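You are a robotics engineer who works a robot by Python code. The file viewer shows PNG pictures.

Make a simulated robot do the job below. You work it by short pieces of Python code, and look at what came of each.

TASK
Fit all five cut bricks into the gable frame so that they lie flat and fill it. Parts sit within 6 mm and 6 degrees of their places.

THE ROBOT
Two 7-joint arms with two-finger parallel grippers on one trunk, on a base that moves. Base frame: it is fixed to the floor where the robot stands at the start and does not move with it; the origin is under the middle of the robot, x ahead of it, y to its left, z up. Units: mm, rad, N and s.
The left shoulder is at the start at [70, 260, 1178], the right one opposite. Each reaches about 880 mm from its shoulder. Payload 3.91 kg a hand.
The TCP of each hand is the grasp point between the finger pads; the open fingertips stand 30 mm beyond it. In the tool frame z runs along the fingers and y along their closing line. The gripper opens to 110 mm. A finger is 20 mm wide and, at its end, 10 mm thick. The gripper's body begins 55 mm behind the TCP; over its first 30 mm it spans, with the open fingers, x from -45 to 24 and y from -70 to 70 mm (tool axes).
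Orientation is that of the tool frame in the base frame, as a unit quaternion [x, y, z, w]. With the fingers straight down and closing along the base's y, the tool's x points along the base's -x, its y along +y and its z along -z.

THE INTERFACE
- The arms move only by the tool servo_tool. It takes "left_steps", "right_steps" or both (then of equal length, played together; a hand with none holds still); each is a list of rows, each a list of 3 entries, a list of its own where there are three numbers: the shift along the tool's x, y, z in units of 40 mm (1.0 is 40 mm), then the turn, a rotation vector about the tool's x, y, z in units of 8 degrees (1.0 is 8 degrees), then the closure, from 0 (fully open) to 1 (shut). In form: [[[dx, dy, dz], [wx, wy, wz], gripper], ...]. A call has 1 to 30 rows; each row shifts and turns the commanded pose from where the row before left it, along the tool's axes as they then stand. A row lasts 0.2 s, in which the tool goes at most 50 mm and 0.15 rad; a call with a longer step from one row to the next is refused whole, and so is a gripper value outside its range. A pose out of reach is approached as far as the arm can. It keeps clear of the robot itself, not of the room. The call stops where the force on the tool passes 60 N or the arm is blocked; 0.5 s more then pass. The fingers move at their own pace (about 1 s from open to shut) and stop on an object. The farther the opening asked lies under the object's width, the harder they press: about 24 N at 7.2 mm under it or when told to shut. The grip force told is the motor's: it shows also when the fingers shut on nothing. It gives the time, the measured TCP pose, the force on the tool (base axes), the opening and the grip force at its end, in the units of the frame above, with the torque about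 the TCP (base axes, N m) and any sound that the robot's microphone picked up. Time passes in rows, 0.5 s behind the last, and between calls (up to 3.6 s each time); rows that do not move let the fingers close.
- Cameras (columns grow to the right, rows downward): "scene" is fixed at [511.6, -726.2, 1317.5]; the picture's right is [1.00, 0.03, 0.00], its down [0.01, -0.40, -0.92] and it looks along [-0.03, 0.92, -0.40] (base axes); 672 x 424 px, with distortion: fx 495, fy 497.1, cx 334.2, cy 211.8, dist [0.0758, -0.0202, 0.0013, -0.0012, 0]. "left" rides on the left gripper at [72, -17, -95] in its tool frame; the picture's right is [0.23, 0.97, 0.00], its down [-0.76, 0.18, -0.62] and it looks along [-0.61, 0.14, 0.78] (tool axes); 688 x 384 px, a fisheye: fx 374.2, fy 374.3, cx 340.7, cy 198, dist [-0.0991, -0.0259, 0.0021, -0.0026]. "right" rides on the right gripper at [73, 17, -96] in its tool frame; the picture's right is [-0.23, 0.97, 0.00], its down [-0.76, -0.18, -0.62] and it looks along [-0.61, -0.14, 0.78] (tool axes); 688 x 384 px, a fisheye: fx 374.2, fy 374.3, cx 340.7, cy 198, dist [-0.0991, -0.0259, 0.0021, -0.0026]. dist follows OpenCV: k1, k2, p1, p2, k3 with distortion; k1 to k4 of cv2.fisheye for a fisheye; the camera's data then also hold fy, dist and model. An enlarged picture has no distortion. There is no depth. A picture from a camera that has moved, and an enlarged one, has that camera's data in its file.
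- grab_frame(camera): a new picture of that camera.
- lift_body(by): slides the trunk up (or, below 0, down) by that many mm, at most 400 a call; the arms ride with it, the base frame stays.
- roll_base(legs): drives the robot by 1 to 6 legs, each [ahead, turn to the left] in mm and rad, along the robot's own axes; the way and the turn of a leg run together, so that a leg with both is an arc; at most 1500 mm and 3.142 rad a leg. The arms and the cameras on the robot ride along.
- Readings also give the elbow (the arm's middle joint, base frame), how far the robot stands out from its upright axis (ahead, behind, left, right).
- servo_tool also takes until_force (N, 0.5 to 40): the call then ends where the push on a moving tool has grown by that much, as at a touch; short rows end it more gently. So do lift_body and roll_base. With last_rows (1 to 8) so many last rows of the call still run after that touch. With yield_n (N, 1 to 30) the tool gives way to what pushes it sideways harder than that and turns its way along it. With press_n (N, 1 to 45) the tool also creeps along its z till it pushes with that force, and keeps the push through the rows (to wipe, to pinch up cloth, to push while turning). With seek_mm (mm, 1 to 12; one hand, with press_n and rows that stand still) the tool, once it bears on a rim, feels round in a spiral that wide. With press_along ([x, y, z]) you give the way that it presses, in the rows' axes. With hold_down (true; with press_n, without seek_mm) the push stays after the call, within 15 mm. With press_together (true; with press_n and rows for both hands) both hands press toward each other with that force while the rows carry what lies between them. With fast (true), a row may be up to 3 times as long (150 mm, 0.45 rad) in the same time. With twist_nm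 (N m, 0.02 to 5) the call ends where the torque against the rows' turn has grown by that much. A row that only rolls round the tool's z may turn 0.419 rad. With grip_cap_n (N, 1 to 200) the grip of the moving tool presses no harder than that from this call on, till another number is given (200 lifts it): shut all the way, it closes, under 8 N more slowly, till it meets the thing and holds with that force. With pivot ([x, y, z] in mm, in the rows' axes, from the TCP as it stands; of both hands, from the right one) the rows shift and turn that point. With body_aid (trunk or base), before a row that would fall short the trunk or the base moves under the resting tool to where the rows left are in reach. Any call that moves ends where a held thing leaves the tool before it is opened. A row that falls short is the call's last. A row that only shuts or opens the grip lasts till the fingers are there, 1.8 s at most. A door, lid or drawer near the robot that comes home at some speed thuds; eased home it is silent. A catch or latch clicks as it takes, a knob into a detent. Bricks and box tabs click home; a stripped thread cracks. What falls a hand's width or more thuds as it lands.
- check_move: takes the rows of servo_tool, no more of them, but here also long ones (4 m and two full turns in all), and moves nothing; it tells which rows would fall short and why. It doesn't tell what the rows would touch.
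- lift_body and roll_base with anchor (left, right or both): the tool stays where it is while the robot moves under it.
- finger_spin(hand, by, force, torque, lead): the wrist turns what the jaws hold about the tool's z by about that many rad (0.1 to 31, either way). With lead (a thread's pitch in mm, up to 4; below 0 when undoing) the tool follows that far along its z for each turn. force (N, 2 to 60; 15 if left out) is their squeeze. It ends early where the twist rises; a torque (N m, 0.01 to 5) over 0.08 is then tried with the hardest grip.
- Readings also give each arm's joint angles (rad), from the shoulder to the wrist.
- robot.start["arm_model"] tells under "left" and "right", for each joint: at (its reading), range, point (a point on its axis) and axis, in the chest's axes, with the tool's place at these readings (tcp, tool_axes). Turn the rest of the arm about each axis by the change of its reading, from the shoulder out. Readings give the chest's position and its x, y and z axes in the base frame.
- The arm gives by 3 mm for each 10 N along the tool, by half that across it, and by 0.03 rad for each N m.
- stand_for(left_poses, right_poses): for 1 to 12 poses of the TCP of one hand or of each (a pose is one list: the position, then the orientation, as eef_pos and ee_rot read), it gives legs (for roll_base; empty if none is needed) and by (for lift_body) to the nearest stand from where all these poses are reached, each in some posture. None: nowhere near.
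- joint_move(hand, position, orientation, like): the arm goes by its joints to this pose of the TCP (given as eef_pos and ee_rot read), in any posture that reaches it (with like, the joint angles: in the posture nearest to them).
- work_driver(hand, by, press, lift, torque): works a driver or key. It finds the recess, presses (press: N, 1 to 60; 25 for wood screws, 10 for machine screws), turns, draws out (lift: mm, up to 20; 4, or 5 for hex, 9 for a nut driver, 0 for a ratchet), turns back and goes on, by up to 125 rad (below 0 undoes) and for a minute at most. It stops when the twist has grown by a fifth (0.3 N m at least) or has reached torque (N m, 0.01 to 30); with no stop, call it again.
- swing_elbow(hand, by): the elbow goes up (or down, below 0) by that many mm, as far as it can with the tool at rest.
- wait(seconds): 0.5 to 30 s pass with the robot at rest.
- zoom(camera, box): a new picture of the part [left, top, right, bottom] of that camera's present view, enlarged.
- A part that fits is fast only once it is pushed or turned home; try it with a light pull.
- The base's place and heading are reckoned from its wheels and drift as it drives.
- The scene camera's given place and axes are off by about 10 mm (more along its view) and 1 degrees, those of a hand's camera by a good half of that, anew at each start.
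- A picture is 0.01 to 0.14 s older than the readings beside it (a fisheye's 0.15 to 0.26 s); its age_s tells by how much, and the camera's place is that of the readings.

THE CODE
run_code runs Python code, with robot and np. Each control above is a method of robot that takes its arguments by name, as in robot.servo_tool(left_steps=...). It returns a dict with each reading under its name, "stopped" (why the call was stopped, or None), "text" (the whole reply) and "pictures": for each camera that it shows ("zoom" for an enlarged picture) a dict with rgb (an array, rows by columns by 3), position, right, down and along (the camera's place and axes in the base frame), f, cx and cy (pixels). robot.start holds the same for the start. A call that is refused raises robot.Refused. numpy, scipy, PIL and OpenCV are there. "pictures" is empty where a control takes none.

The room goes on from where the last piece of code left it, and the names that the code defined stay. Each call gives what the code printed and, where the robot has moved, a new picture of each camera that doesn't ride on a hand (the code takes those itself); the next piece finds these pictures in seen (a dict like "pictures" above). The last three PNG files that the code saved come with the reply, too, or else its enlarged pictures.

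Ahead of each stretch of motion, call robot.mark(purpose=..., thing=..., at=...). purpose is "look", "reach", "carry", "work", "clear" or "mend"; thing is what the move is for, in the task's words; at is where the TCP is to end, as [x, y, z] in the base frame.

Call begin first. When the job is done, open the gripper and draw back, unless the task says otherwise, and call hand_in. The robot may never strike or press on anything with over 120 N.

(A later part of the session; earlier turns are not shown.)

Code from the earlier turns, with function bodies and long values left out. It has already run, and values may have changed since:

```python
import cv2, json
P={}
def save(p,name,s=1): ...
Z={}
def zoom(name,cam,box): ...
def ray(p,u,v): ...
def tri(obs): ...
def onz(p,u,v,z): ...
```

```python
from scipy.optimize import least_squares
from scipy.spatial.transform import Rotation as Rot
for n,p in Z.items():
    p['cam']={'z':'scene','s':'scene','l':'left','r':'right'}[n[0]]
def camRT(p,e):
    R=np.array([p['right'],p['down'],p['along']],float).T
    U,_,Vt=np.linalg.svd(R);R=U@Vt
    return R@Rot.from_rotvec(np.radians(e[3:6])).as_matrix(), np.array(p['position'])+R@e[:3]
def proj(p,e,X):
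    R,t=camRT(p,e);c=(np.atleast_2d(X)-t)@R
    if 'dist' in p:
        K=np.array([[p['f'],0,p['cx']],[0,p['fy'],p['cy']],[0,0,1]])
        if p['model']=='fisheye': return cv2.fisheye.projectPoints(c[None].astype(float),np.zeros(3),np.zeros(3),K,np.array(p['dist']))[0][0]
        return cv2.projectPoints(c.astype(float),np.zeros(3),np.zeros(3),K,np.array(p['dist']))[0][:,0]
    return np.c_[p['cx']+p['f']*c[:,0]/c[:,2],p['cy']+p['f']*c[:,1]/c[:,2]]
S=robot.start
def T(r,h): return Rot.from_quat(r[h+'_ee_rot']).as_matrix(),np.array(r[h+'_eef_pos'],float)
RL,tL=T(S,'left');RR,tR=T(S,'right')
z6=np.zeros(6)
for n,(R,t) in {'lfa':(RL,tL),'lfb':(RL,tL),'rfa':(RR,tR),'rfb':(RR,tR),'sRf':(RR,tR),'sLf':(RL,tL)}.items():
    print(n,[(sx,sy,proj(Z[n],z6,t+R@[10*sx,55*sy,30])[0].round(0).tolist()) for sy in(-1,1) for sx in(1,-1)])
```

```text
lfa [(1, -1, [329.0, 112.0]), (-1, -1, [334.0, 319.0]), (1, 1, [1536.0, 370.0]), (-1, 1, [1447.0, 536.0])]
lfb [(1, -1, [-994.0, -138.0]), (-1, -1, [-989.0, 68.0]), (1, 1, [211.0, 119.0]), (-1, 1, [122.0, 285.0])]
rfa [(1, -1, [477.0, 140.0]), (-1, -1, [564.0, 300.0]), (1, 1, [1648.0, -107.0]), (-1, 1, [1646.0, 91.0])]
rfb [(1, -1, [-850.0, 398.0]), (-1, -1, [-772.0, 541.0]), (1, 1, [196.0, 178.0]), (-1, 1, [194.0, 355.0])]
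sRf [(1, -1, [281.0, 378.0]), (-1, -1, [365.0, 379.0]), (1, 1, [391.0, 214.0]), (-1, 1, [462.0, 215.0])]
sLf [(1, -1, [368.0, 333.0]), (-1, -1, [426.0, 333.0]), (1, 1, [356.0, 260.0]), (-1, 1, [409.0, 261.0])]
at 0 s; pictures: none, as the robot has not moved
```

```python
obs=[]
def add(n,**kw):
    for k,v in kw.items(): obs.append((n,k,np.array(v,float)))
add('zD',D0t=(284,281),D1t=(451,100),D2t=(366,71),D3t=(199,119),D0b=(289,377),D1b=(453,193),D3b=(206,211))
add('rD',D0t=(278,469),D1t=(522,528),D2t=(546,454),D3t=(451,336),D3b=(452,303),D0b=(292,430),D2b=(543,413),G0t=(119,311),T0t=(80,262))
add('zAB',A0t=(246,282),A1t=(212,75),A2t=(53,90),A3t=(59,229),A0b=(249,366),A3b=(64,309),B0t=(330,139),B1t=(592,233),B2t=(580,142),B3t=(410,86),B0b=(332,215),B1b=(590,313))
add('rA',A0t=(57,540),A1t=(379,420),A2t=(387,274),A3t=(129,381),A0b=(43,515),A3b=(107,368),B0t=(250,540),B3t=(323,576),B0b=(224,519),G3t=(427,269))
add('rfb',A0t=(78,176),A0b=(51,131),B0t=(463,178),B3t=(611,247),B0b=(412,132),B1t=(194,513),B1b=(165,456))
add('lC',A0t=(91,114),A1t=(353,137),A1b=(390,170),B0t=(300,236),B1t=(265,388),B2t=(348,406),B3t=(382,319),B3b=(406,326),B2b=(374,407),G3t=(419,43),P0t=(623,338),P1t=(608,556),O0t=(638,363),O1t=(630,443),I0t=(654,394),I1t=(649,438),E0t=(139,519),E0b=(176,508),E3b=(321,617),E3t=(279,640),C0b=(482,564),C0t=(471,576),C1t=(416,640))
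add('lCE',C0b=(523,237),C0t=(486,274),C1t=(322,469),E3b=(42,398))
add('zf',O0t=(148,318),O1t=(273,316),O2t=(461,199),O3t=(417,62),O4t=(146,66),I0t=(183,303),I1t=(254,301),I2t=(430,197),I3t=(393,71),I4t=(175,74),O0b=(149,345),O1b=(273,343),O2b=(461,226),I3b=(392,94),I4b=(176,97),P0t=(116,362),P1t=(532,353),P2t=(439,78),P3t=(123,83),P1b=(531,379),P0b=(117,388))
add('lF1',O1t=(165,44),I1t=(229,22),O2t=(526,487),I2t=(556,445),P1t=(88,436),I2b=(548,431))
add('lF3',O0t=(73,87),I0t=(98,138),O1t=(59,221),I1t=(89,210),O2t=(231,432),I2t=(245,412),O3t=(502,479),I3t=(497,457),O4t=(680,238),I4t=(634,264),P0t=(48,46),P1t=(22,407),P2t=(498,490),I3b=(490,450),I4b=(616,262))
add('rF',O1t=(389,597),I1t=(410,587),O0t=(412,546),I0t=(423,561),P1t=(329,672),P0t=(386,535))
add('zC',C0t=(80,112),C1t=(440,248),C2t=(612,236),C3t=(148,67),C0b=(69,182),C1b=(422,323),C2b=(593,308))
add('zE',E0t=(87,171),E1t=(318,251),E2t=(599,157),E3t=(464,59),E0b=(62,262),E1b=(287,346),E2b=(566,247))
add('sT',G0t=(48,402),G1t=(621,383),G0b=(49,415),G1b=(619,396))
add('lF2',T3t=(603,331))
add('zall',T3t=(133,37),T2t=(418,31))
add('lfa',Lpm=(430,160),Lmm=(428,338));add('lfb',Lpp=(202,134),Lmp=(125,279))
add('rfa',Rpm=(429,107),Rmm=(514,267));add('rfb',Rpp=(181,155),Rmp=(178,329))
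add('sRf',Rpp=(347,209),Rmp=(418,209),Rpm=(230,387),Rmm=(317,386))
add('sLf',Lpm=(312,336),Lmm=(373,336),Lpp=(301,260))
# parameters
par={'e_scene':z6.copy(),'e_left':z6.copy(),'e_right':z6.copy(),'zt':[850.],'zb':[860.],'h':[36.],'zp':[862.],'zf':[878.],'fw':[10.,55.,30.]}
def init(L,n,z,img):
    return np.array([onz(Z[img],*[o[2] for o in obs if o[0]==img and o[1]==f'{L}{i}t'][0],z)[:2] for i in range(n)])
par['A']=init('A',4,897,'zAB');par['B']=init('B',4,897,'zAB');par['D']=init('D',4,897,'zD');par['C']=init('C',4,890,'zC');par['E']=init('E',4,890,'zE')
par['O']=init('O',5,880,'zf');par['I']=init('I',5,880,'zf');par['P']=init('P',4,865,'zf')
par['G']=np.array([[350,-280],[720,-280],[720,80],[350,80.]]);par['T']=np.array([[340,-290],[900,-290],[900,650],[340,650.]])
par['Cp']=[890.,0,0];par['Ep']=[890.,0,0]
par={k:np.array(v,float) for k,v in par.items()}
def pack(par): return np.concatenate([v.ravel() for v in par.values()])
def unpack(x,like):
    o={};i=0
    for k,v in like.items(): o[k]=x[i:i+v.size].reshape(v.shape);i+=v.size
    return o
CEN={'C':np.array([760,40.]),'E':np.array([760,-190.])}
def pt(q,k):
    L=k[0]
    if L in 'LR':
        R,t=(RL,tL) if L=='L' else (RR,tR)
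        return t+R@(q['fw']*[1 if k[1]=='p' else -1,1 if k[2]=='p' else -1,1])
    xy=q[L][int(k[1])];top=k[2]=='t'
    if L in 'ABD': return np.r_[xy,q['zb'][0]+(q['h'][0] if top else 0)]
    if L in 'CE':
        z0,a,b=q[L+'p'];X=np.r_[xy,z0+(xy-CEN[L])@[a,b]]
        n=np.array([-a,-b,1]);n=n/np.linalg.norm(n)
        return X if top else X-n*q['h'][0]
    if L in 'OI': return np.r_[xy,q['zf'][0] if top else q['zp'][0]]
    if L=='P': return np.r_[xy,q['zp'][0] if top else q['zt'][0]]
    if L=='G': return np.r_[xy,q['zb'][0] if top else q['zt'][0]]
    if L=='T': return np.r_[xy,q['zt'][0]]
def priors(q):
    return [q['e_scene']/[7,7,12,.8,.8,.8],q['e_left']/[4,4,6,.5,.5,.5],q['e_right']/[4,4,6,.5,.5,.5],(q['fw']-[10,55,30])/[.5,.5,.5]]
def res(x,det=False):
    q=unpack(x,par);r=[]
    for n,k,uv in obs:
        s=1.0
        if k[0] in 'LR': s=3.
        if k[0] in 'TGP': s=2.
        r.append((proj(Z[n],q['e_'+Z[n]['cam']],pt(q,k))[0]-uv)/s)
    if det: return r
    r+=priors(q);r.append((q['G']-par['G']).ravel()/300);r.append((q['T']-par['T']).ravel()/300)
    return np.concatenate(r)
sol=least_squares(res,pack(par),loss='soft_l1',f_scale=2,x_scale='jac')
q=unpack(sol.x,par)
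np.set_printoptions(precision=2)
for k,v in q.items(): print(k,v.round(3).tolist())
for o,r in zip(obs,res(sol.x,True)):
    if np.abs(r).max()>1.6: print(o[0],o[1],r)
print(np.sqrt(np.mean(sol.fun**2)))
def shape(Pts):
    Pts=np.array(Pts);n=len(Pts);e=np.roll(Pts,-1,0)-Pts;l=np.linalg.norm(e,axis=1)
    ang=[np.degrees(np.arccos(-e[i-1]@e[i]/l[i-1]/l[i])) for i in range(n)]
    return l.round(1),np.round(ang,1)
for L in 'ABCDEIOP': print(L,*shape([pt(q,f'{L}{i}t') for i in range(len(q[L]))]))
for L in 'CE': print([pt(q,f'{L}{i}b') for i in range(4)])
```

```text
e_scene [2.41, 2.494, -2.779, 0.118, 0.835, 0.629]
e_left [-5.207, 0.633, -16.063, -0.027, 0.29, 0.416]
e_right [2.117, 2.983, 0.698, 0.07, 0.552, -0.815]
zt [852.457]
zb [863.95]
h [30.521]
zp [865.399]
zf [878.599]
fw [9.761, 56.207, 30.073]
A [[432.426, -71.049], [406.909, 66.318], [351.081, 55.81], [368.74, -39.455]]
B [[452.769, 19.989], [541.407, -41.321], [538.793, 17.464], [479.311, 58.155]]
D [[427.484, -241.968], [464.002, -170.403], [439.589, -157.578], [396.793, -178.559]]
C [[666.07, 92.353], [779.056, 6.444], [846.101, 24.199], [699.582, 136.019]]
E [[673.246, -200.506], [726.744, -224.16], [821.114, -171.884], [798.764, -130.699]]
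O [[460.132, 238.015], [513.401, 240.041], [604.621, 375.268], [594.248, 583.902], [443.533, 577.727]]
I [[475.205, 253.856], [505.089, 255.26], [589.513, 379.578], [579.987, 569.254], [459.99, 563.603]]
P [[447.463, 222.483], [624.948, 231.748], [607.488, 599.234], [429.598, 587.322]]
G [[377.566, -282.955], [723.657, -267.505], [720.0, 80.0], [359.753, 91.884]]
T [[363.322, -292.753], [900.0, -290.0], [889.228, 725.858], [315.145, 695.243]]
Cp [890.565, -0.077, 0.01]
Ep [890.034, -0.121, 0.004]
zD D0t [-1.76 -0.3 ]
rD D0t [0.27 2.79]
rA A0b [-0.79  1.9 ]
rA B0t [-0.09  1.64]
rfb A0b [-0.22 -2.04]
rfb B0t [2.26 0.33]
rfb B1b [-0.61 -2.54]
lC B3t [-2.28 -2.41]
lC G3t [-2.07  0.23]
lC E3t [22.85 -7.98]
lC C0t [-1.9  -0.18]
lF3 I3b [-2.59 -0.38]
rF I1t [-2.2  0.8]
rF O0t [1.19 2.52]
rF P0t [1.78 0.15]
sRf Rpp [0.39 2.08]
sRf Rmp [-0.1   2.08]
sRf Rpm [ 2.27 -1.71]
1.5090845865563385
A [139.7  56.8  96.9  71.1] [ 53.1  89.9  90.2 126.9]
B [107.8  58.8  72.1  46.5] [ 89.9  52.8 126.9  90.4]
C [142.3  69.5 184.7  55.1] [ 89.6 128.1  52.   90.3]
D [80.3 27.6 47.7 70.4] [ 52.9  90.7 126.2  90.3]
E [ 58.9 108.5  46.9 144.4] [ 52.6 127.5  90.1  89.8]
I [ 29.9 150.3 189.9 120.1 310.1] [ 90.1 126.9 142.9  90.2  89.9]
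O [ 53.3 163.1 208.9 150.8 340.1] [ 90.6 126.2 143.2  90.5  89.5]
P [177.7 367.9 178.3 365.3] [89.8 90.3 88.9 91. ]
[array([663.71,  92.65, 867.92]), array([776.7 ,   6.74, 858.34]), array([843.74,  24.49, 853.32]), array([697.23, 136.31, 865.75])]
[array([ 669.57, -200.39,  870.23]), array([ 723.06, -224.05,  863.65]), array([ 817.43, -171.77,  852.38]), array([ 795.08, -130.58,  855.25])]
at 0 s; pictures: none, as the robot has not moved
```

```python
def Rdown(psi):
    c,s=np.cos(np.radians(psi)),np.sin(np.radians(psi))
    x=np.array([c,s,0]);z=np.array([0,0,-1.]);return np.c_[x,np.cross(z,x),z]
def pose(p,R): return [float(v) for v in p]+Rot.from_matrix(R).as_quat().tolist()
SL={'D':[(85,0),(0,0),(0,30),(40,60)],'B':[(80,90),(147.5,0),(85,0),(40,60)],'E':[(210,0),(147.5,0),(80,90),(120,120)],
    'A':[(165,60),(310,60),(310,0),(210,0)],'C':[(310,60),(165,60),(120,120),(310,120)]}
# frame coords (X=v,Y=u): right-handed
SL={k:np.array(v,float)[:,::-1] for k,v in SL.items()}
FR=np.array([(0,0),(0,30),(120,120),(310,120),(310,0)],float)[:,::-1]
def offset(Pg,s):
    n=len(Pg);e=np.roll(Pg,-1,0)-Pg;e=e/np.linalg.norm(e,axis=1)[:,None];N=np.c_[e[:,1],-e[:,0]]
    s=np.ones(n)*s
    return np.array([np.linalg.solve(np.array([N[i-1],N[i]]),[N[i-1]@Pg[i]+s[i-1],N[i]@Pg[i]+s[i]]) for i in range(n)])
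def cen(Pg):
    Pg=np.array(Pg);Q=np.roll(Pg,-1,0);c=Pg[:,0]*Q[:,1]-Pg[:,1]*Q[:,0];return ((Pg+Q)*c[:,None]).sum(0)/(3*c.sum())
def R2(a): a=np.radians(a);return np.array([[np.cos(a),-np.sin(a)],[np.sin(a),np.cos(a)]])
def Rz(a): return Rot.from_euler('z',a,degrees=True).as_matrix()
pk={L:cen(q[L]) for L in 'ABCDE'};pl={L:q['I'][0]+R2(2.8)@cen(SL[L]) for L in 'ABCDE'}
for L in 'ABCDE': print(L,pk[L],pl[L],shape(offset(SL[L],-1.5))[0])
psis={'D':(63,-87.2),'E':(29.1,-34.1),'B':(-34.7,145.9),'C':(142.8,92.8),'A':(100.5,92.8)}
ps=[]
for L,(a,b) in psis.items(): ps+=[pose(np.r_[pk[L],912],Rdown(a)),pose(np.r_[pl[L],914],Rdown(b))]
print(robot.stand_for(left_poses=ps)['text'])
def rows_between(R0,p0,wps,g):
    rows=[]
    for p,R in wps:
        d=R0.T@(p-p0);w=Rot.from_matrix(R0.T@R).as_rotvec()
        rows.append([(d/40).tolist(),(np.degrees(w)/8).tolist(),g]);R0,p0=R,p
    return rows
for th in (0,25,35,45):
    print('== turn',th)
    for L,(a,b) in psis.items():
        W=lambda xy,z,psi:(Rz(th)@np.r_[xy,z],Rdown(psi+th))
        p1=W(pk[L],980,a)
        wps=[((tL+p1[0])/2,Rdown((180+a+th)/2)),p1,W(pk[L],910,a),W(pk[L],980,a),W((pk[L]+pl[L])/2,980,(a+b)/2),W(pl[L],970,b),W(pl[L],912,b)]
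        r=robot.check_move(left_steps=rows_between(RL,tL,wps,0));print(L,r['text'])
print(r.keys())
```

```text
A [391.59   2.58] [494.89 503.18] [140.5  57.   97.8  71.2]
B [502.73  11.93] [508.77 345.44] [108.   58.7  72.7  47. ]
C [748.74  65.46] [555.41 483.79] [142.8  71.2 185.5  57. ]
D [ 430.19 -191.62] [495.31 291.15] [80.5 27.7 47.8 70.5]
E [ 754.11 -181.02] [521.13 396.87] [ 58.8 110.2  47.  145.5]
legs: [[0.0, -1.047]]
by: 200.0
== turn 0
D left hand would fall short: row 2, 3, 4, 5 (row 2: the arm would meet the other arm; short by 87.0 mm and 0.349 rad; another posture of the arm reaches the last pose; with body_aid the robot looks for a place from which the rows are in reach)
E left hand would fall short: row 2, 3, 4, 5 (row 2: joint 3 at its end (1 is at the shoulder); short by 242.0 mm and 1.239 rad; another posture of the arm reaches the last pose; with body_aid the robot looks for a place from which the rows are in reach)
B every row is in reach
C left hand would fall short: row 2, 3, 4, 5 (row 2: joint 3 at its end (1 is at the shoulder); short by 90.0 mm and 0.175 rad; another posture of the arm reaches the last pose; with body_aid the robot looks for a place from which the rows are in reach)
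A every row is in reach
== turn 25
D every row is in reach
E left hand would fall short: row 2, 3, 4, 5, 6, 7 (row 2: joint 3 at its end (1 is at the shoulder); short by 80.0 mm and 0.646 rad; another posture of the arm reaches the last pose; with body_aid the robot looks for a place from which the rows are in reach)
B left hand would fall short: row 6, 7 (row 6: joint 3, 5 at its end (1 is at the shoulder); short by 54.0 mm and 0.506 rad; another posture of the arm reaches the last pose; with body_aid the robot looks for a place from which the rows are in reach)
C left hand would fall short: row 6, 7 (row 6: joint 3, 5 at its end (1 is at the shoulder); short by 129.0 mm and 0.244 rad; another posture of the arm reaches the last pose; with body_aid the robot looks for a place from which the rows are in reach)
A left hand would fall short: row 5, 6, 7 (row 5: joint 3, 4 at its end (1 is at the shoulder); short by 220.0 mm and 0.07 rad; another posture of the arm reaches the last pose; with body_aid the robot looks for a place from which the rows are in reach)
== turn 35
D left hand would fall short: row 6, 7 (row 6: joint 3, 4 at its end (1 is at the shoulder); short by 240.0 mm and 1.292 rad; another posture of the arm reaches the last pose; with body_aid the robot looks for a place from which the rows are in reach)
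E left hand would fall short: row 2, 3, 4, 6, 7 (row 2: joint 3 at its end (1 is at the shoulder); short by 19.0 mm and 0.175 rad; another posture of the arm reaches the last pose; with body_aid the robot looks for a place from which the rows are in reach)
B left hand would fall short: row 6, 7 (row 6: joint 3, 4, 5 at its end (1 is at the shoulder); short by 151.0 mm and 1.431 rad; another posture of the arm reaches the last pose; with body_aid the robot looks for a place from which the rows are in reach)
C left hand would fall short: row 5, 6, 7 (row 5: joint 3, 5 at its end (1 is at the shoulder); short by 25.0 mm and 0.052 rad; another posture of the arm reaches the last pose; with body_aid the robot looks for a place from which the rows are in reach)
A left hand would fall short: row 2, 3, 4, 5, 6, 7 (row 2: joint 4 at its end (1 is at the shoulder); short by 44.0 mm and 0.122 rad; another posture of the arm reaches the last pose; with body_aid the robot looks for a place from which the rows are in reach)
== turn 45
D left hand would fall short: row 5, 6, 7 (row 5: joint 3, 4 at its end (1 is at the shoulder); short by 99.0 mm and 0.541 rad; another posture of the arm reaches the last pose; with body_aid the robot looks for a place from which the rows are in reach)
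E left hand would fall short: row 6, 7 (row 6: joint 3, 5 at its end (1 is at the shoulder); short by 314.0 mm and 0.559 rad; another posture of the arm reaches the last pose; with body_aid the robot looks for a place from which the rows are in reach)
B left hand would fall short: row 5, 6, 7 (row 5: joint 3, 4 at its end (1 is at the shoulder); short by 147.0 mm and 1.379 rad; another posture of the arm reaches the last pose; with body_aid the robot looks for a place from which the rows are in reach)
C left hand would fall short: row 5, 6, 7 (row 5: joint 3, 5 at its end (1 is at the shoulder); short by 146.0 mm and 0.279 rad; another posture of the arm reaches the last pose; with body_aid the robot looks for a place from which the rows are in reach)
A left hand would fall short: row 2, 3, 4, 5, 6, 7 (row 2: joint 3, 4 at its end (1 is at the shoulder); short by 86.0 mm and 0.175 rad; another posture of the arm reaches the last pose; with body_aid the robot looks for a place from which the rows are in reach)
dict_keys(['stopped', 'text', 'left hand would fall short', 'pictures'])
at 0 s; pictures: scene
```

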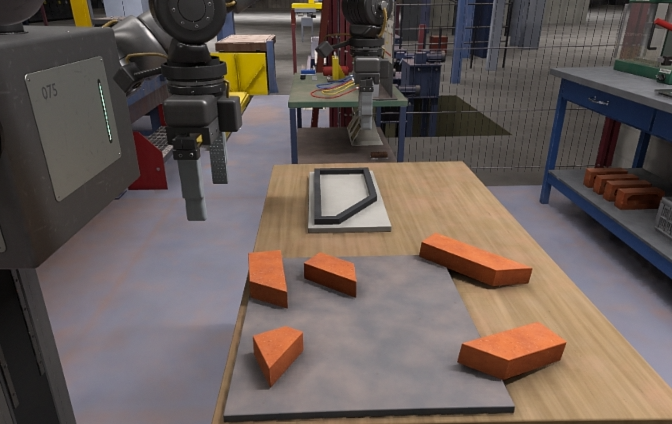

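```python
AM={h:{k:np.array(v) for k,v in S['arm_model'][h].items()} for h in('left','right')}
def rodr(a,t):
    K=np.array([[0,-a[2],a[1]],[a[2],0,-a[0]],[-a[1],a[0],0]]);return np.eye(3)+np.sin(t)*K+(1-np.cos(t))*K@K
def fk(h,qq):
    m=AM[h];R=np.eye(3);t=np.zeros(3);ax=[];pts=[]
    for i in range(7):
        a=m['axis'][i]/np.linalg.norm(m['axis'][i]);p=m['point'][i]
        ax.append(R@a);pts.append(R@p+t)
        Ri=rodr(a,qq[i]-m['at'][i]);t=t+R@(p-Ri@p);R=R@Ri
    return R@m['tool_axes'].T,R@m['tcp']+t,np.array(ax),np.array(pts)
def ik(h,p,R,q0,it=80):
    m=AM[h];lo,hi=m['range'].T;qq=np.clip(q0,lo+.02,hi-.02)
    for k in range(it):
        Rc,pc,ax,pts=fk(h,qq)
        e=np.r_[(p-pc)/300,Rot.from_matrix(R@Rc.T).as_rotvec()]
        J=np.r_[(np.cross(ax,pc-pts)/300).T,ax.T]
        Jp=J.T@np.linalg.inv(J@J.T+1e-4*np.eye(6))
        g=np.exp(-(qq-lo)/.15)-np.exp(-(hi-qq)/.15);g=g/(np.abs(g).sum()+1e-9)
        dq=Jp@e+(np.eye(7)-Jp@J)@g*(.15 if k<it-4 else 0)
        qq=qq+dq*min(1,.25/np.abs(dq).max())
    mar=np.minimum(qq-lo,hi-qq)
    return qq,(mar.min() if np.linalg.norm(e)<.01 else -9),int(mar.argmin())+1
import time;t0=time.time()
q0=AM['left']['at'].copy()
for dz in (0,100,200,245):
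  for th in (0,20,35,50,60):
    s=''
    for nm,D_ in(('pk',pk),('pl',pl)):
      for L in 'DEBCA':
        psi=psis[L][nm=='pl']
        qi=q0.copy();qi[6]=q0[6]+np.radians(40-180)
        qq,m,j=ik('left',Rz(th)@np.r_[D_[L],915-1178-dz],Rdown(40),qi,50)
        s+=f'{L}:{m:5.2f}({j}) '
      s+='| '
    print(dz,th,s)
print(time.time()-t0)
```

```text
0 0 D:-0.15(2) E:-9.00(3) B: 0.36(2) C:-9.00(3) A: 0.33(2) | D: 0.35(5) E: 0.30(5) B: 0.32(5) C: 0.26(5) A: 0.23(5) | 
0 20 D: 0.26(2) E:-9.00(3) B: 0.41(5) C: 0.28(5) A: 0.16(4) | D: 0.16(5) E:-0.01(5) B: 0.07(5) C:-0.05(5) A:-0.14(5) | 
0 35 D: 0.45(5) E:-0.14(3) B: 0.22(4) C: 0.27(5) A:-0.09(4) | D:-0.09(5) E: 0.41(4) B: 0.21(5) C: 0.52(2) A: 0.41(2) | 
0 50 D: 0.30(4) E: 0.27(5) B:-0.01(4) C: 0.12(5) A:-0.34(4) | D: 0.11(4) E: 0.21(2) B: 0.24(2) C: 0.26(2) A: 0.11(2) | 
0 60 D: 0.12(4) E: 0.23(5) B:-0.15(4) C:-0.15(5) A:-0.48(4) | D: 0.04(2) E:-0.03(2) B:-0.01(2) C: 0.05(2) A:-0.11(2) | 
100 0 D:-0.18(2) E:-9.00(3) B: 0.35(2) C:-9.00(3) A: 0.31(2) | D: 0.40(5) E: 0.38(5) B: 0.39(5) C: 0.37(5) A: 0.36(5) | 
100 20 D: 0.25(2) E:-9.00(3) B: 0.42(5) C: 0.34(3) A: 0.30(4) | D: 0.31(5) E: 0.28(5) B: 0.29(5) C: 0.28(5) A: 0.28(5) | 
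100 35 D: 0.43(5) E:-0.26(3) B: 0.36(4) C: 0.37(5) A: 0.07(4) | D: 0.27(4) E: 0.52(4) B: 0.39(4) C: 0.67(5) A: 0.59(2) | 
100 50 D: 0.40(5) E: 0.36(5) B: 0.15(4) C: 0.32(5) A:-0.13(4) | D: 0.25(4) E: 0.39(2) B: 0.39(4) C: 0.39(2) A: 0.22(2) | 
100 60 D: 0.27(4) E: 0.36(5) B: 0.06(4) C: 0.27(5) A:-0.24(4) | D: 0.22(2) E: 0.09(2) B: 0.15(2) C: 0.10(2) A:-0.09(2) | 
200 0 D:-0.28(2) E:-9.00(3) B: 0.33(2) C:-9.00(3) A: 0.32(2) | D: 0.46(5) E: 0.47(5) B: 0.47(5) C: 0.48(5) A: 0.49(5) | 
200 20 D: 0.24(2) E:-9.00(3) B: 0.44(5) C:-0.07(3) A: 0.41(5) | D: 0.49(5) E: 0.53(5) B: 0.51(5) C: 0.56(5) A: 0.62(5) | 
200 35 D: 0.43(5) E:-9.00(3) B: 0.44(5) C: 0.47(5) A: 0.32(4) | D: 0.48(4) E: 0.71(4) B: 0.59(4) C: 0.90(3) A: 0.14(3) | 
200 50 D: 0.43(5) E: 0.43(3) B: 0.39(4) C: 0.52(5) A: 0.16(4) | D: 0.10(3) E: 0.22(3) B: 0.17(3) C: 0.27(3) A: 0.22(2) | 
200 60 D: 0.43(5) E: 0.48(5) B: 0.31(4) C: 0.59(5) A: 0.09(4) | D: 0.15(3) E: 0.13(2) B: 0.17(2) C: 0.13(2) A:-0.07(2) | 
245 0 D:-0.36(2) E:-9.00(3) B: 0.31(2) C:-9.00(3) A: 0.33(2) | D: 0.50(5) E: 0.52(5) B: 0.51(5) C: 0.52(5) A: 0.55(5) | 
245 20 D: 0.23(2) E:-9.00(3) B: 0.47(5) C:-0.54(3) A: 0.42(5) | D: 0.57(5) E: 0.63(5) B: 0.60(5) C: 0.65(5) A: 0.72(5) | 
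245 35 D: 0.44(5) E:-9.00(3) B: 0.49(5) C: 0.52(5) A: 0.43(5) | D: 0.60(4) E: 0.82(4) B: 0.70(4) C: 1.02(2) A: 0.12(3) | 
245 50 D: 0.46(5) E: 0.15(3) B: 0.52(4) C: 0.59(5) A: 0.31(4) | D: 0.05(3) E: 0.16(3) B: 0.12(3) C: 0.24(3) A: 0.17(2) | 
245 60 D: 0.48(5) E: 0.54(5) B: 0.44(4) C: 0.69(5) A: 0.24(4) | D: 0.09(3) E: 0.10(2) B: 0.11(2) C: 0.13(2) A:-0.02(2) | 
2.345763921737671
at 0 s; pictures: none, as the robot has not moved
```

```python
for dz,th in ((160,45),(200,45),(200,50),(230,48)):
    print('== dz,turn',dz,th)
    for L,(a,b) in psis.items():
        W=lambda xy,z,psi:(Rz(th)@np.r_[xy,z-dz],Rdown(psi+th))
        p1=W(pk[L],980,a)
        wps=[((tL+p1[0])/2,Rdown((180+a+th)/2)),p1,W(pk[L],910,a),W(pk[L],975,a),W((pk[L]+pl[L])/2,975,(a+b)/2),W(pl[L],965,b),W(pl[L],912,b)]
        r=robot.check_move(left_steps=rows_between(RL,tL,wps,0));print(L,r['text'][:150])
```

```text
== dz,turn 160 45
D every row is in reach
E every row is in reach
B every row is in reach
C every row is in reach
A left hand would fall short: row 2, 4, 5, 6, 7 (row 2: joint 3, 4 at its end (1 is at the shoulder); short by 69.0 mm and 0.087 rad; another posture of
== dz,turn 200 45
D every row is in reach
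E every row is in reach
B every row is in reach
C every row is in reach
A left hand would fall short: row 5 (row 5: joint 3, 4 at its end (1 is at the shoulder); short by 204.0 mm and 0.052 rad; another posture of the arm re
== dz,turn 200 50
D every row is in reach
E every row is in reach
B every row is in reach
C every row is in reach
A left hand would fall short: row 2, 4, 5, 6 (row 2: joint 3, 4 at its end (1 is at the shoulder); short by 80.0 mm and 0.087 rad; another posture of th
== dz,turn 230 48
D every row is in reach
E every row is in reach
B every row is in reach
C every row is in reach
A every row is in reach
at 0 s; pictures: scene
```

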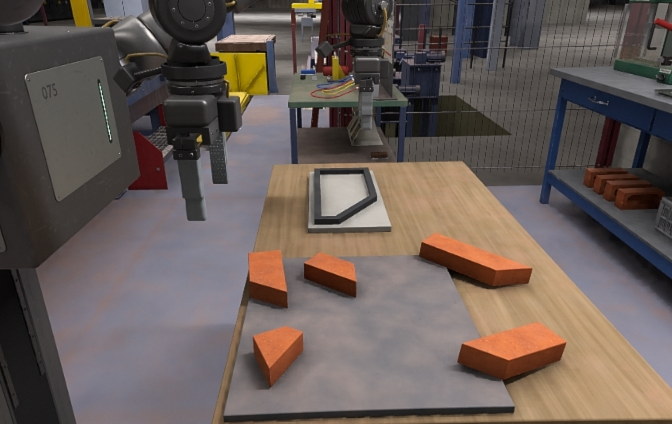

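```python
for uv in [(67,143),(90,195),(122,235),(200,245)]:
    print('wall foot',onz(P['right'],*uv,0))
for uv in [(198,150),(170,300),(100,392),(40,420)]:
    print('base rim',[onz(Z['rF'],*uv,z)[:2].round() for z in(50,200,300)])
zoom('rW','right',[0,20,200,260])
for dz,th in ((230,44),(215,46),(230,46)):
    print('== dz,turn',dz,th)
    for L,(a,b) in psis.items():
        W=lambda xy,z,psi:(Rz(th)@np.r_[xy,z-dz],Rdown(psi+th))
        p1=W(pk[L],1000,a)
        wps=[((tL+p1[0])/2,Rdown((180+a+th)/2)),p1,W(pk[L],905,a),W(pk[L],975,a),W((pk[L]+pl[L])/2+[40,0],975,(a+b)/2),W(pl[L],965,b),W(pl[L],912,b)]
        r=robot.check_move(left_steps=rows_between(RL,tL,wps,0));print(L,r['text'][:150])
```

```text
wall foot [  568.65 -1606.94     0.  ]
wall foot [  898.83 -1642.18     0.  ]
wall foot [ 1198.62 -1589.24     0.  ]
wall foot [ 1351.74 -1114.04     0.  ]
base rim [array([-55., 335.]), array([-11., 273.]), array([ 18., 232.])]
base rim [array([137., 298.]), array([155., 241.]), array([168., 203.])]
base rim [array([263., 129.]), array([265.,  94.]), array([267.,  70.])]
base rim [array([284., -38.]), array([283., -51.]), array([283., -60.])]
rW (688, 688, 3) {'position': array([ 280.6, -142. , 1210.3]), 'right': array([0.23, 0.97, 0.  ]), 'down': array([ 0.76, -0.18,  0.62]), 'along': array([ 0.61, -0.14, -0.78]), 'f': 275.4, 'cx': 590.4, 'cy': 590.4, 'age_s': 0.239}
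== dz,turn 230 44
D every row is in reach
E left hand would fall short: row 3, 4 (row 3: joint 3 at its end (1 is at the shoulder); short by 44.0 mm and 0.0 rad; another posture of the arm reach
B every row is in reach
C every row is in reach
A every row is in reach
== dz,turn 215 46
D every row is in reach
E every row is in reach
B every row is in reach
C every row is in reach
A every row is in reach
== dz,turn 230 46
D every row is in reach
E left hand would fall short: row 3 (row 3: joint 3 at its end (1 is at the shoulder); short by 16.0 mm and 0.0 rad; another posture of the arm reaches 
B every row is in reach
C every row is in reach
A every row is in reach
at 0 s; pictures: scene, rW.png
```

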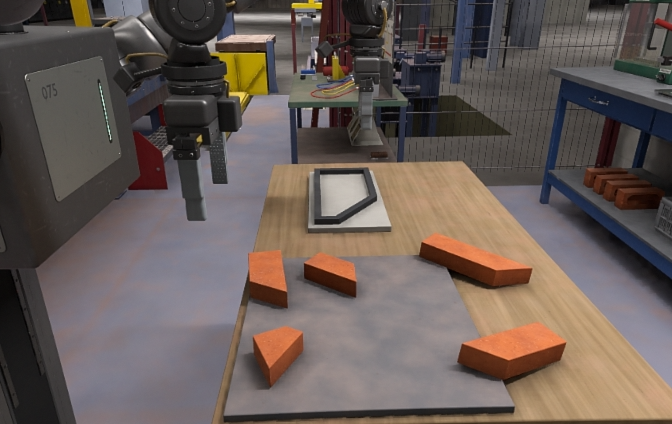

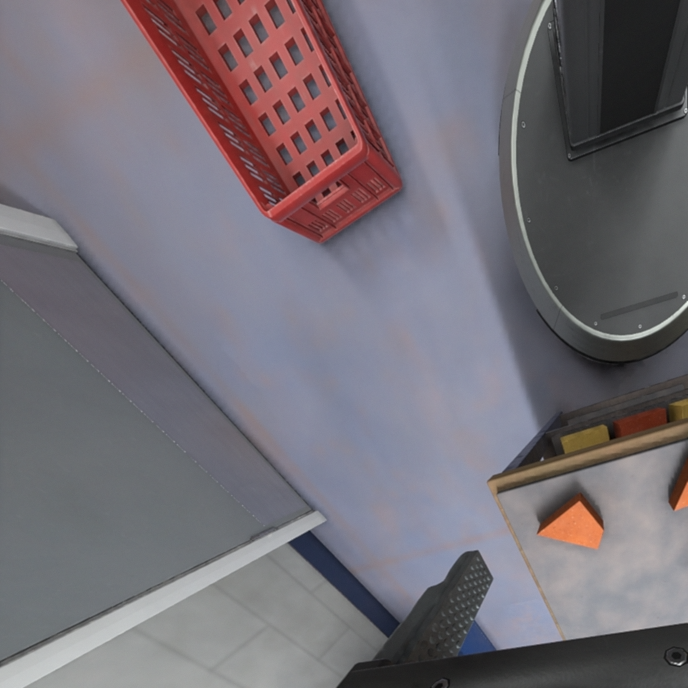

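```python
robot.mark(purpose='reach',thing='smallest cut brick',at=[430,-192,915])
r=robot.lift_body(by=220,anchor='left');print(r['text'])
def zoomq(name,cam,box,sv=True):
    r=robot.zoom(camera=cam,box=box);p=r['pictures']['zoom'];p['cam']=cam;Z[name]=p
    if sv: save(p,name+'.png')
    return p
ST={'S0':S,'S1':r}
zoomq('l1F','left',[270,20,600,145])
r=robot.roll_base(legs=[[0,-0.82]]);print(r['text']);ST['S2']=r
p=robot.grab_frame(camera='left')['pictures']['left'];p['cam']='left';Z['l2']=p;save(p,'l2.png',2)
```

```text
clock: 3.8
left_eef_pos: [566.9, 280.9, 1106.9]
left_ee_rot: [0.0, 1.0, 0.0, 0.0]
left_force: [-1.1, 0.2, 0.0]
left_ft_torque: [0.01, -0.03, 0.0]
left_grip_width: 109.9
left_grasp_force: 0.1
left_joint angles: [1.798, 0.539, -2.101, 1.58, -1.157, 0.19, 2.599]
left_elbow: [401.2, 430.8, 1458.1]
right_eef_pos: [353.9, -159.6, 1334.2]
right_ee_rot: [0.001, 1.0, 0.001, 0.0]
right_force: [0.6, -0.6, -0.3]
right_ft_torque: [0.05, -0.01, 0.03]
right_grip_width: 110.0
right_grasp_force: 0.2
right_joint angles: [2.224, 0.478, -1.557, 2.37, -1.34, 0.623, -2.74]
right_elbow: [349.2, -406.8, 1608.3]
trunk travel left (down, up): [-908.0, 32.0]
robot x, y, heading: [0.2, 2.7, 0.0]
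stands out: [620.0, 284.0, 514.0, 470.0]
chest position: [-0.4, -0.2, 1399.1]
chest axes: [[1.0, 0.0, -0.0002], [0.0, 1.0, 0.0], [0.0002, 0.0, 1.0]]
clock: 6.8
left_eef_pos: [590.1, -229.1, 1107.4]
left_ee_rot: [0.403, 0.915, 0.001, 0.0]
left_force: [-0.3, -0.3, -0.3]
left_ft_torque: [0.01, -0.01, 0.0]
left_grip_width: 109.9
left_grasp_force: 0.0
left_joint angles: [1.796, 0.539, -2.1, 1.58, -1.157, 0.19, 2.599]
left_elbow: [591.5, -5.6, 1457.8]
right_eef_pos: [118.8, -369.2, 1335.1]
right_ee_rot: [0.404, 0.915, 0.001, 0.001]
right_force: [-0.9, 0.0, -0.8]
right_ft_torque: [0.0, -0.02, 0.02]
right_grip_width: 110.0
right_grasp_force: 0.2
right_joint angles: [2.227, 0.48, -1.553, 2.37, -1.342, 0.628, -2.74]
right_elbow: [-65.5, -529.5, 1614.1]
trunk travel left (down, up): [-908.0, 32.0]
robot x, y, heading: [-0.9, 1.2, -0.833]
stands out: [619.0, 284.0, 513.0, 472.0]
chest position: [-1.2, -0.8, 1397.2]
chest axes: [[0.6744, -0.7384, -0.0001], [0.7384, 0.6744, 0.0006], [-0.0004, -0.0005, 1.0]]
at 7 s; pictures: scene, l1F.png, l2.png
```

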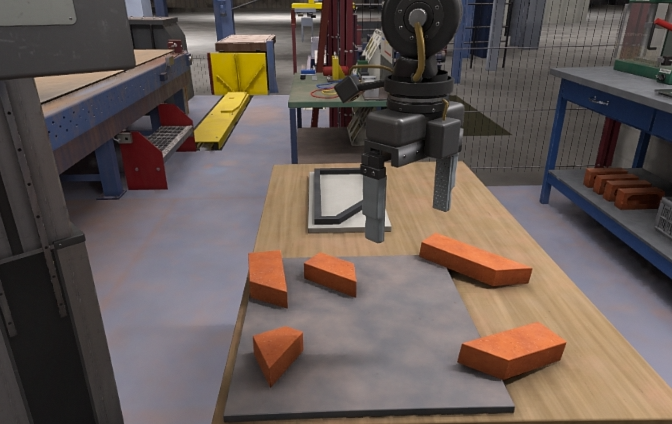

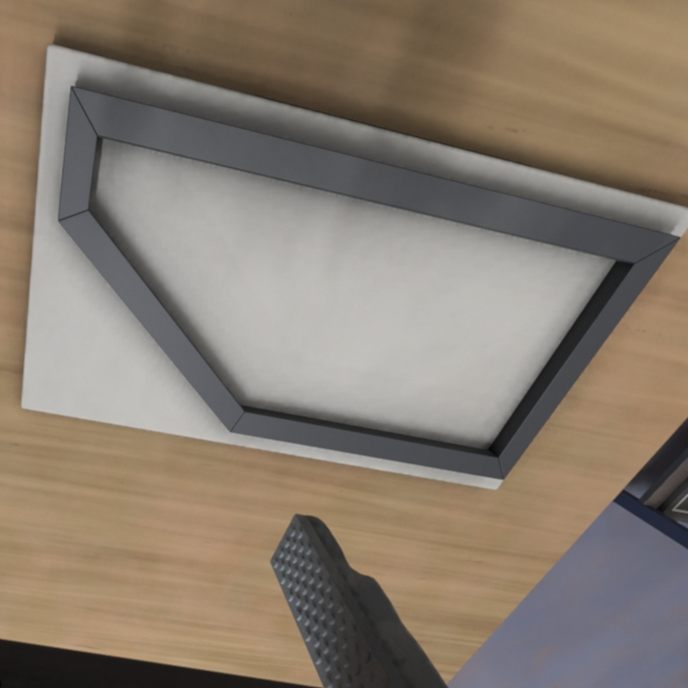

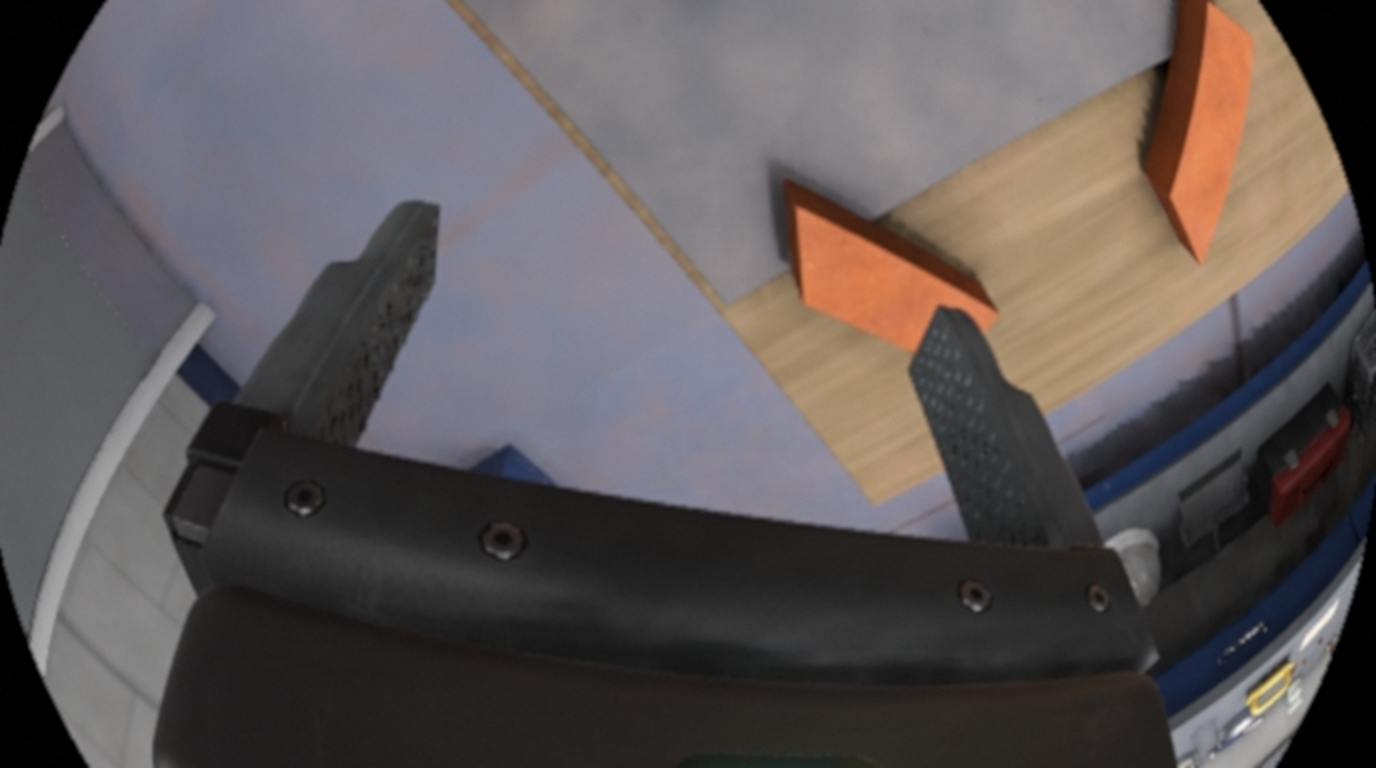

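```python
zoomq('l2E','left',[360,60,520,200])
zoomq('l2C','left',[470,20,640,150])
zoomq('s2f','scene',[345,160,475,250])
zoomq('l2D','left',[200,0,520,130],False)
```

```text
at 7 s; pictures: l2E.png, l2C.png, s2f.png
```

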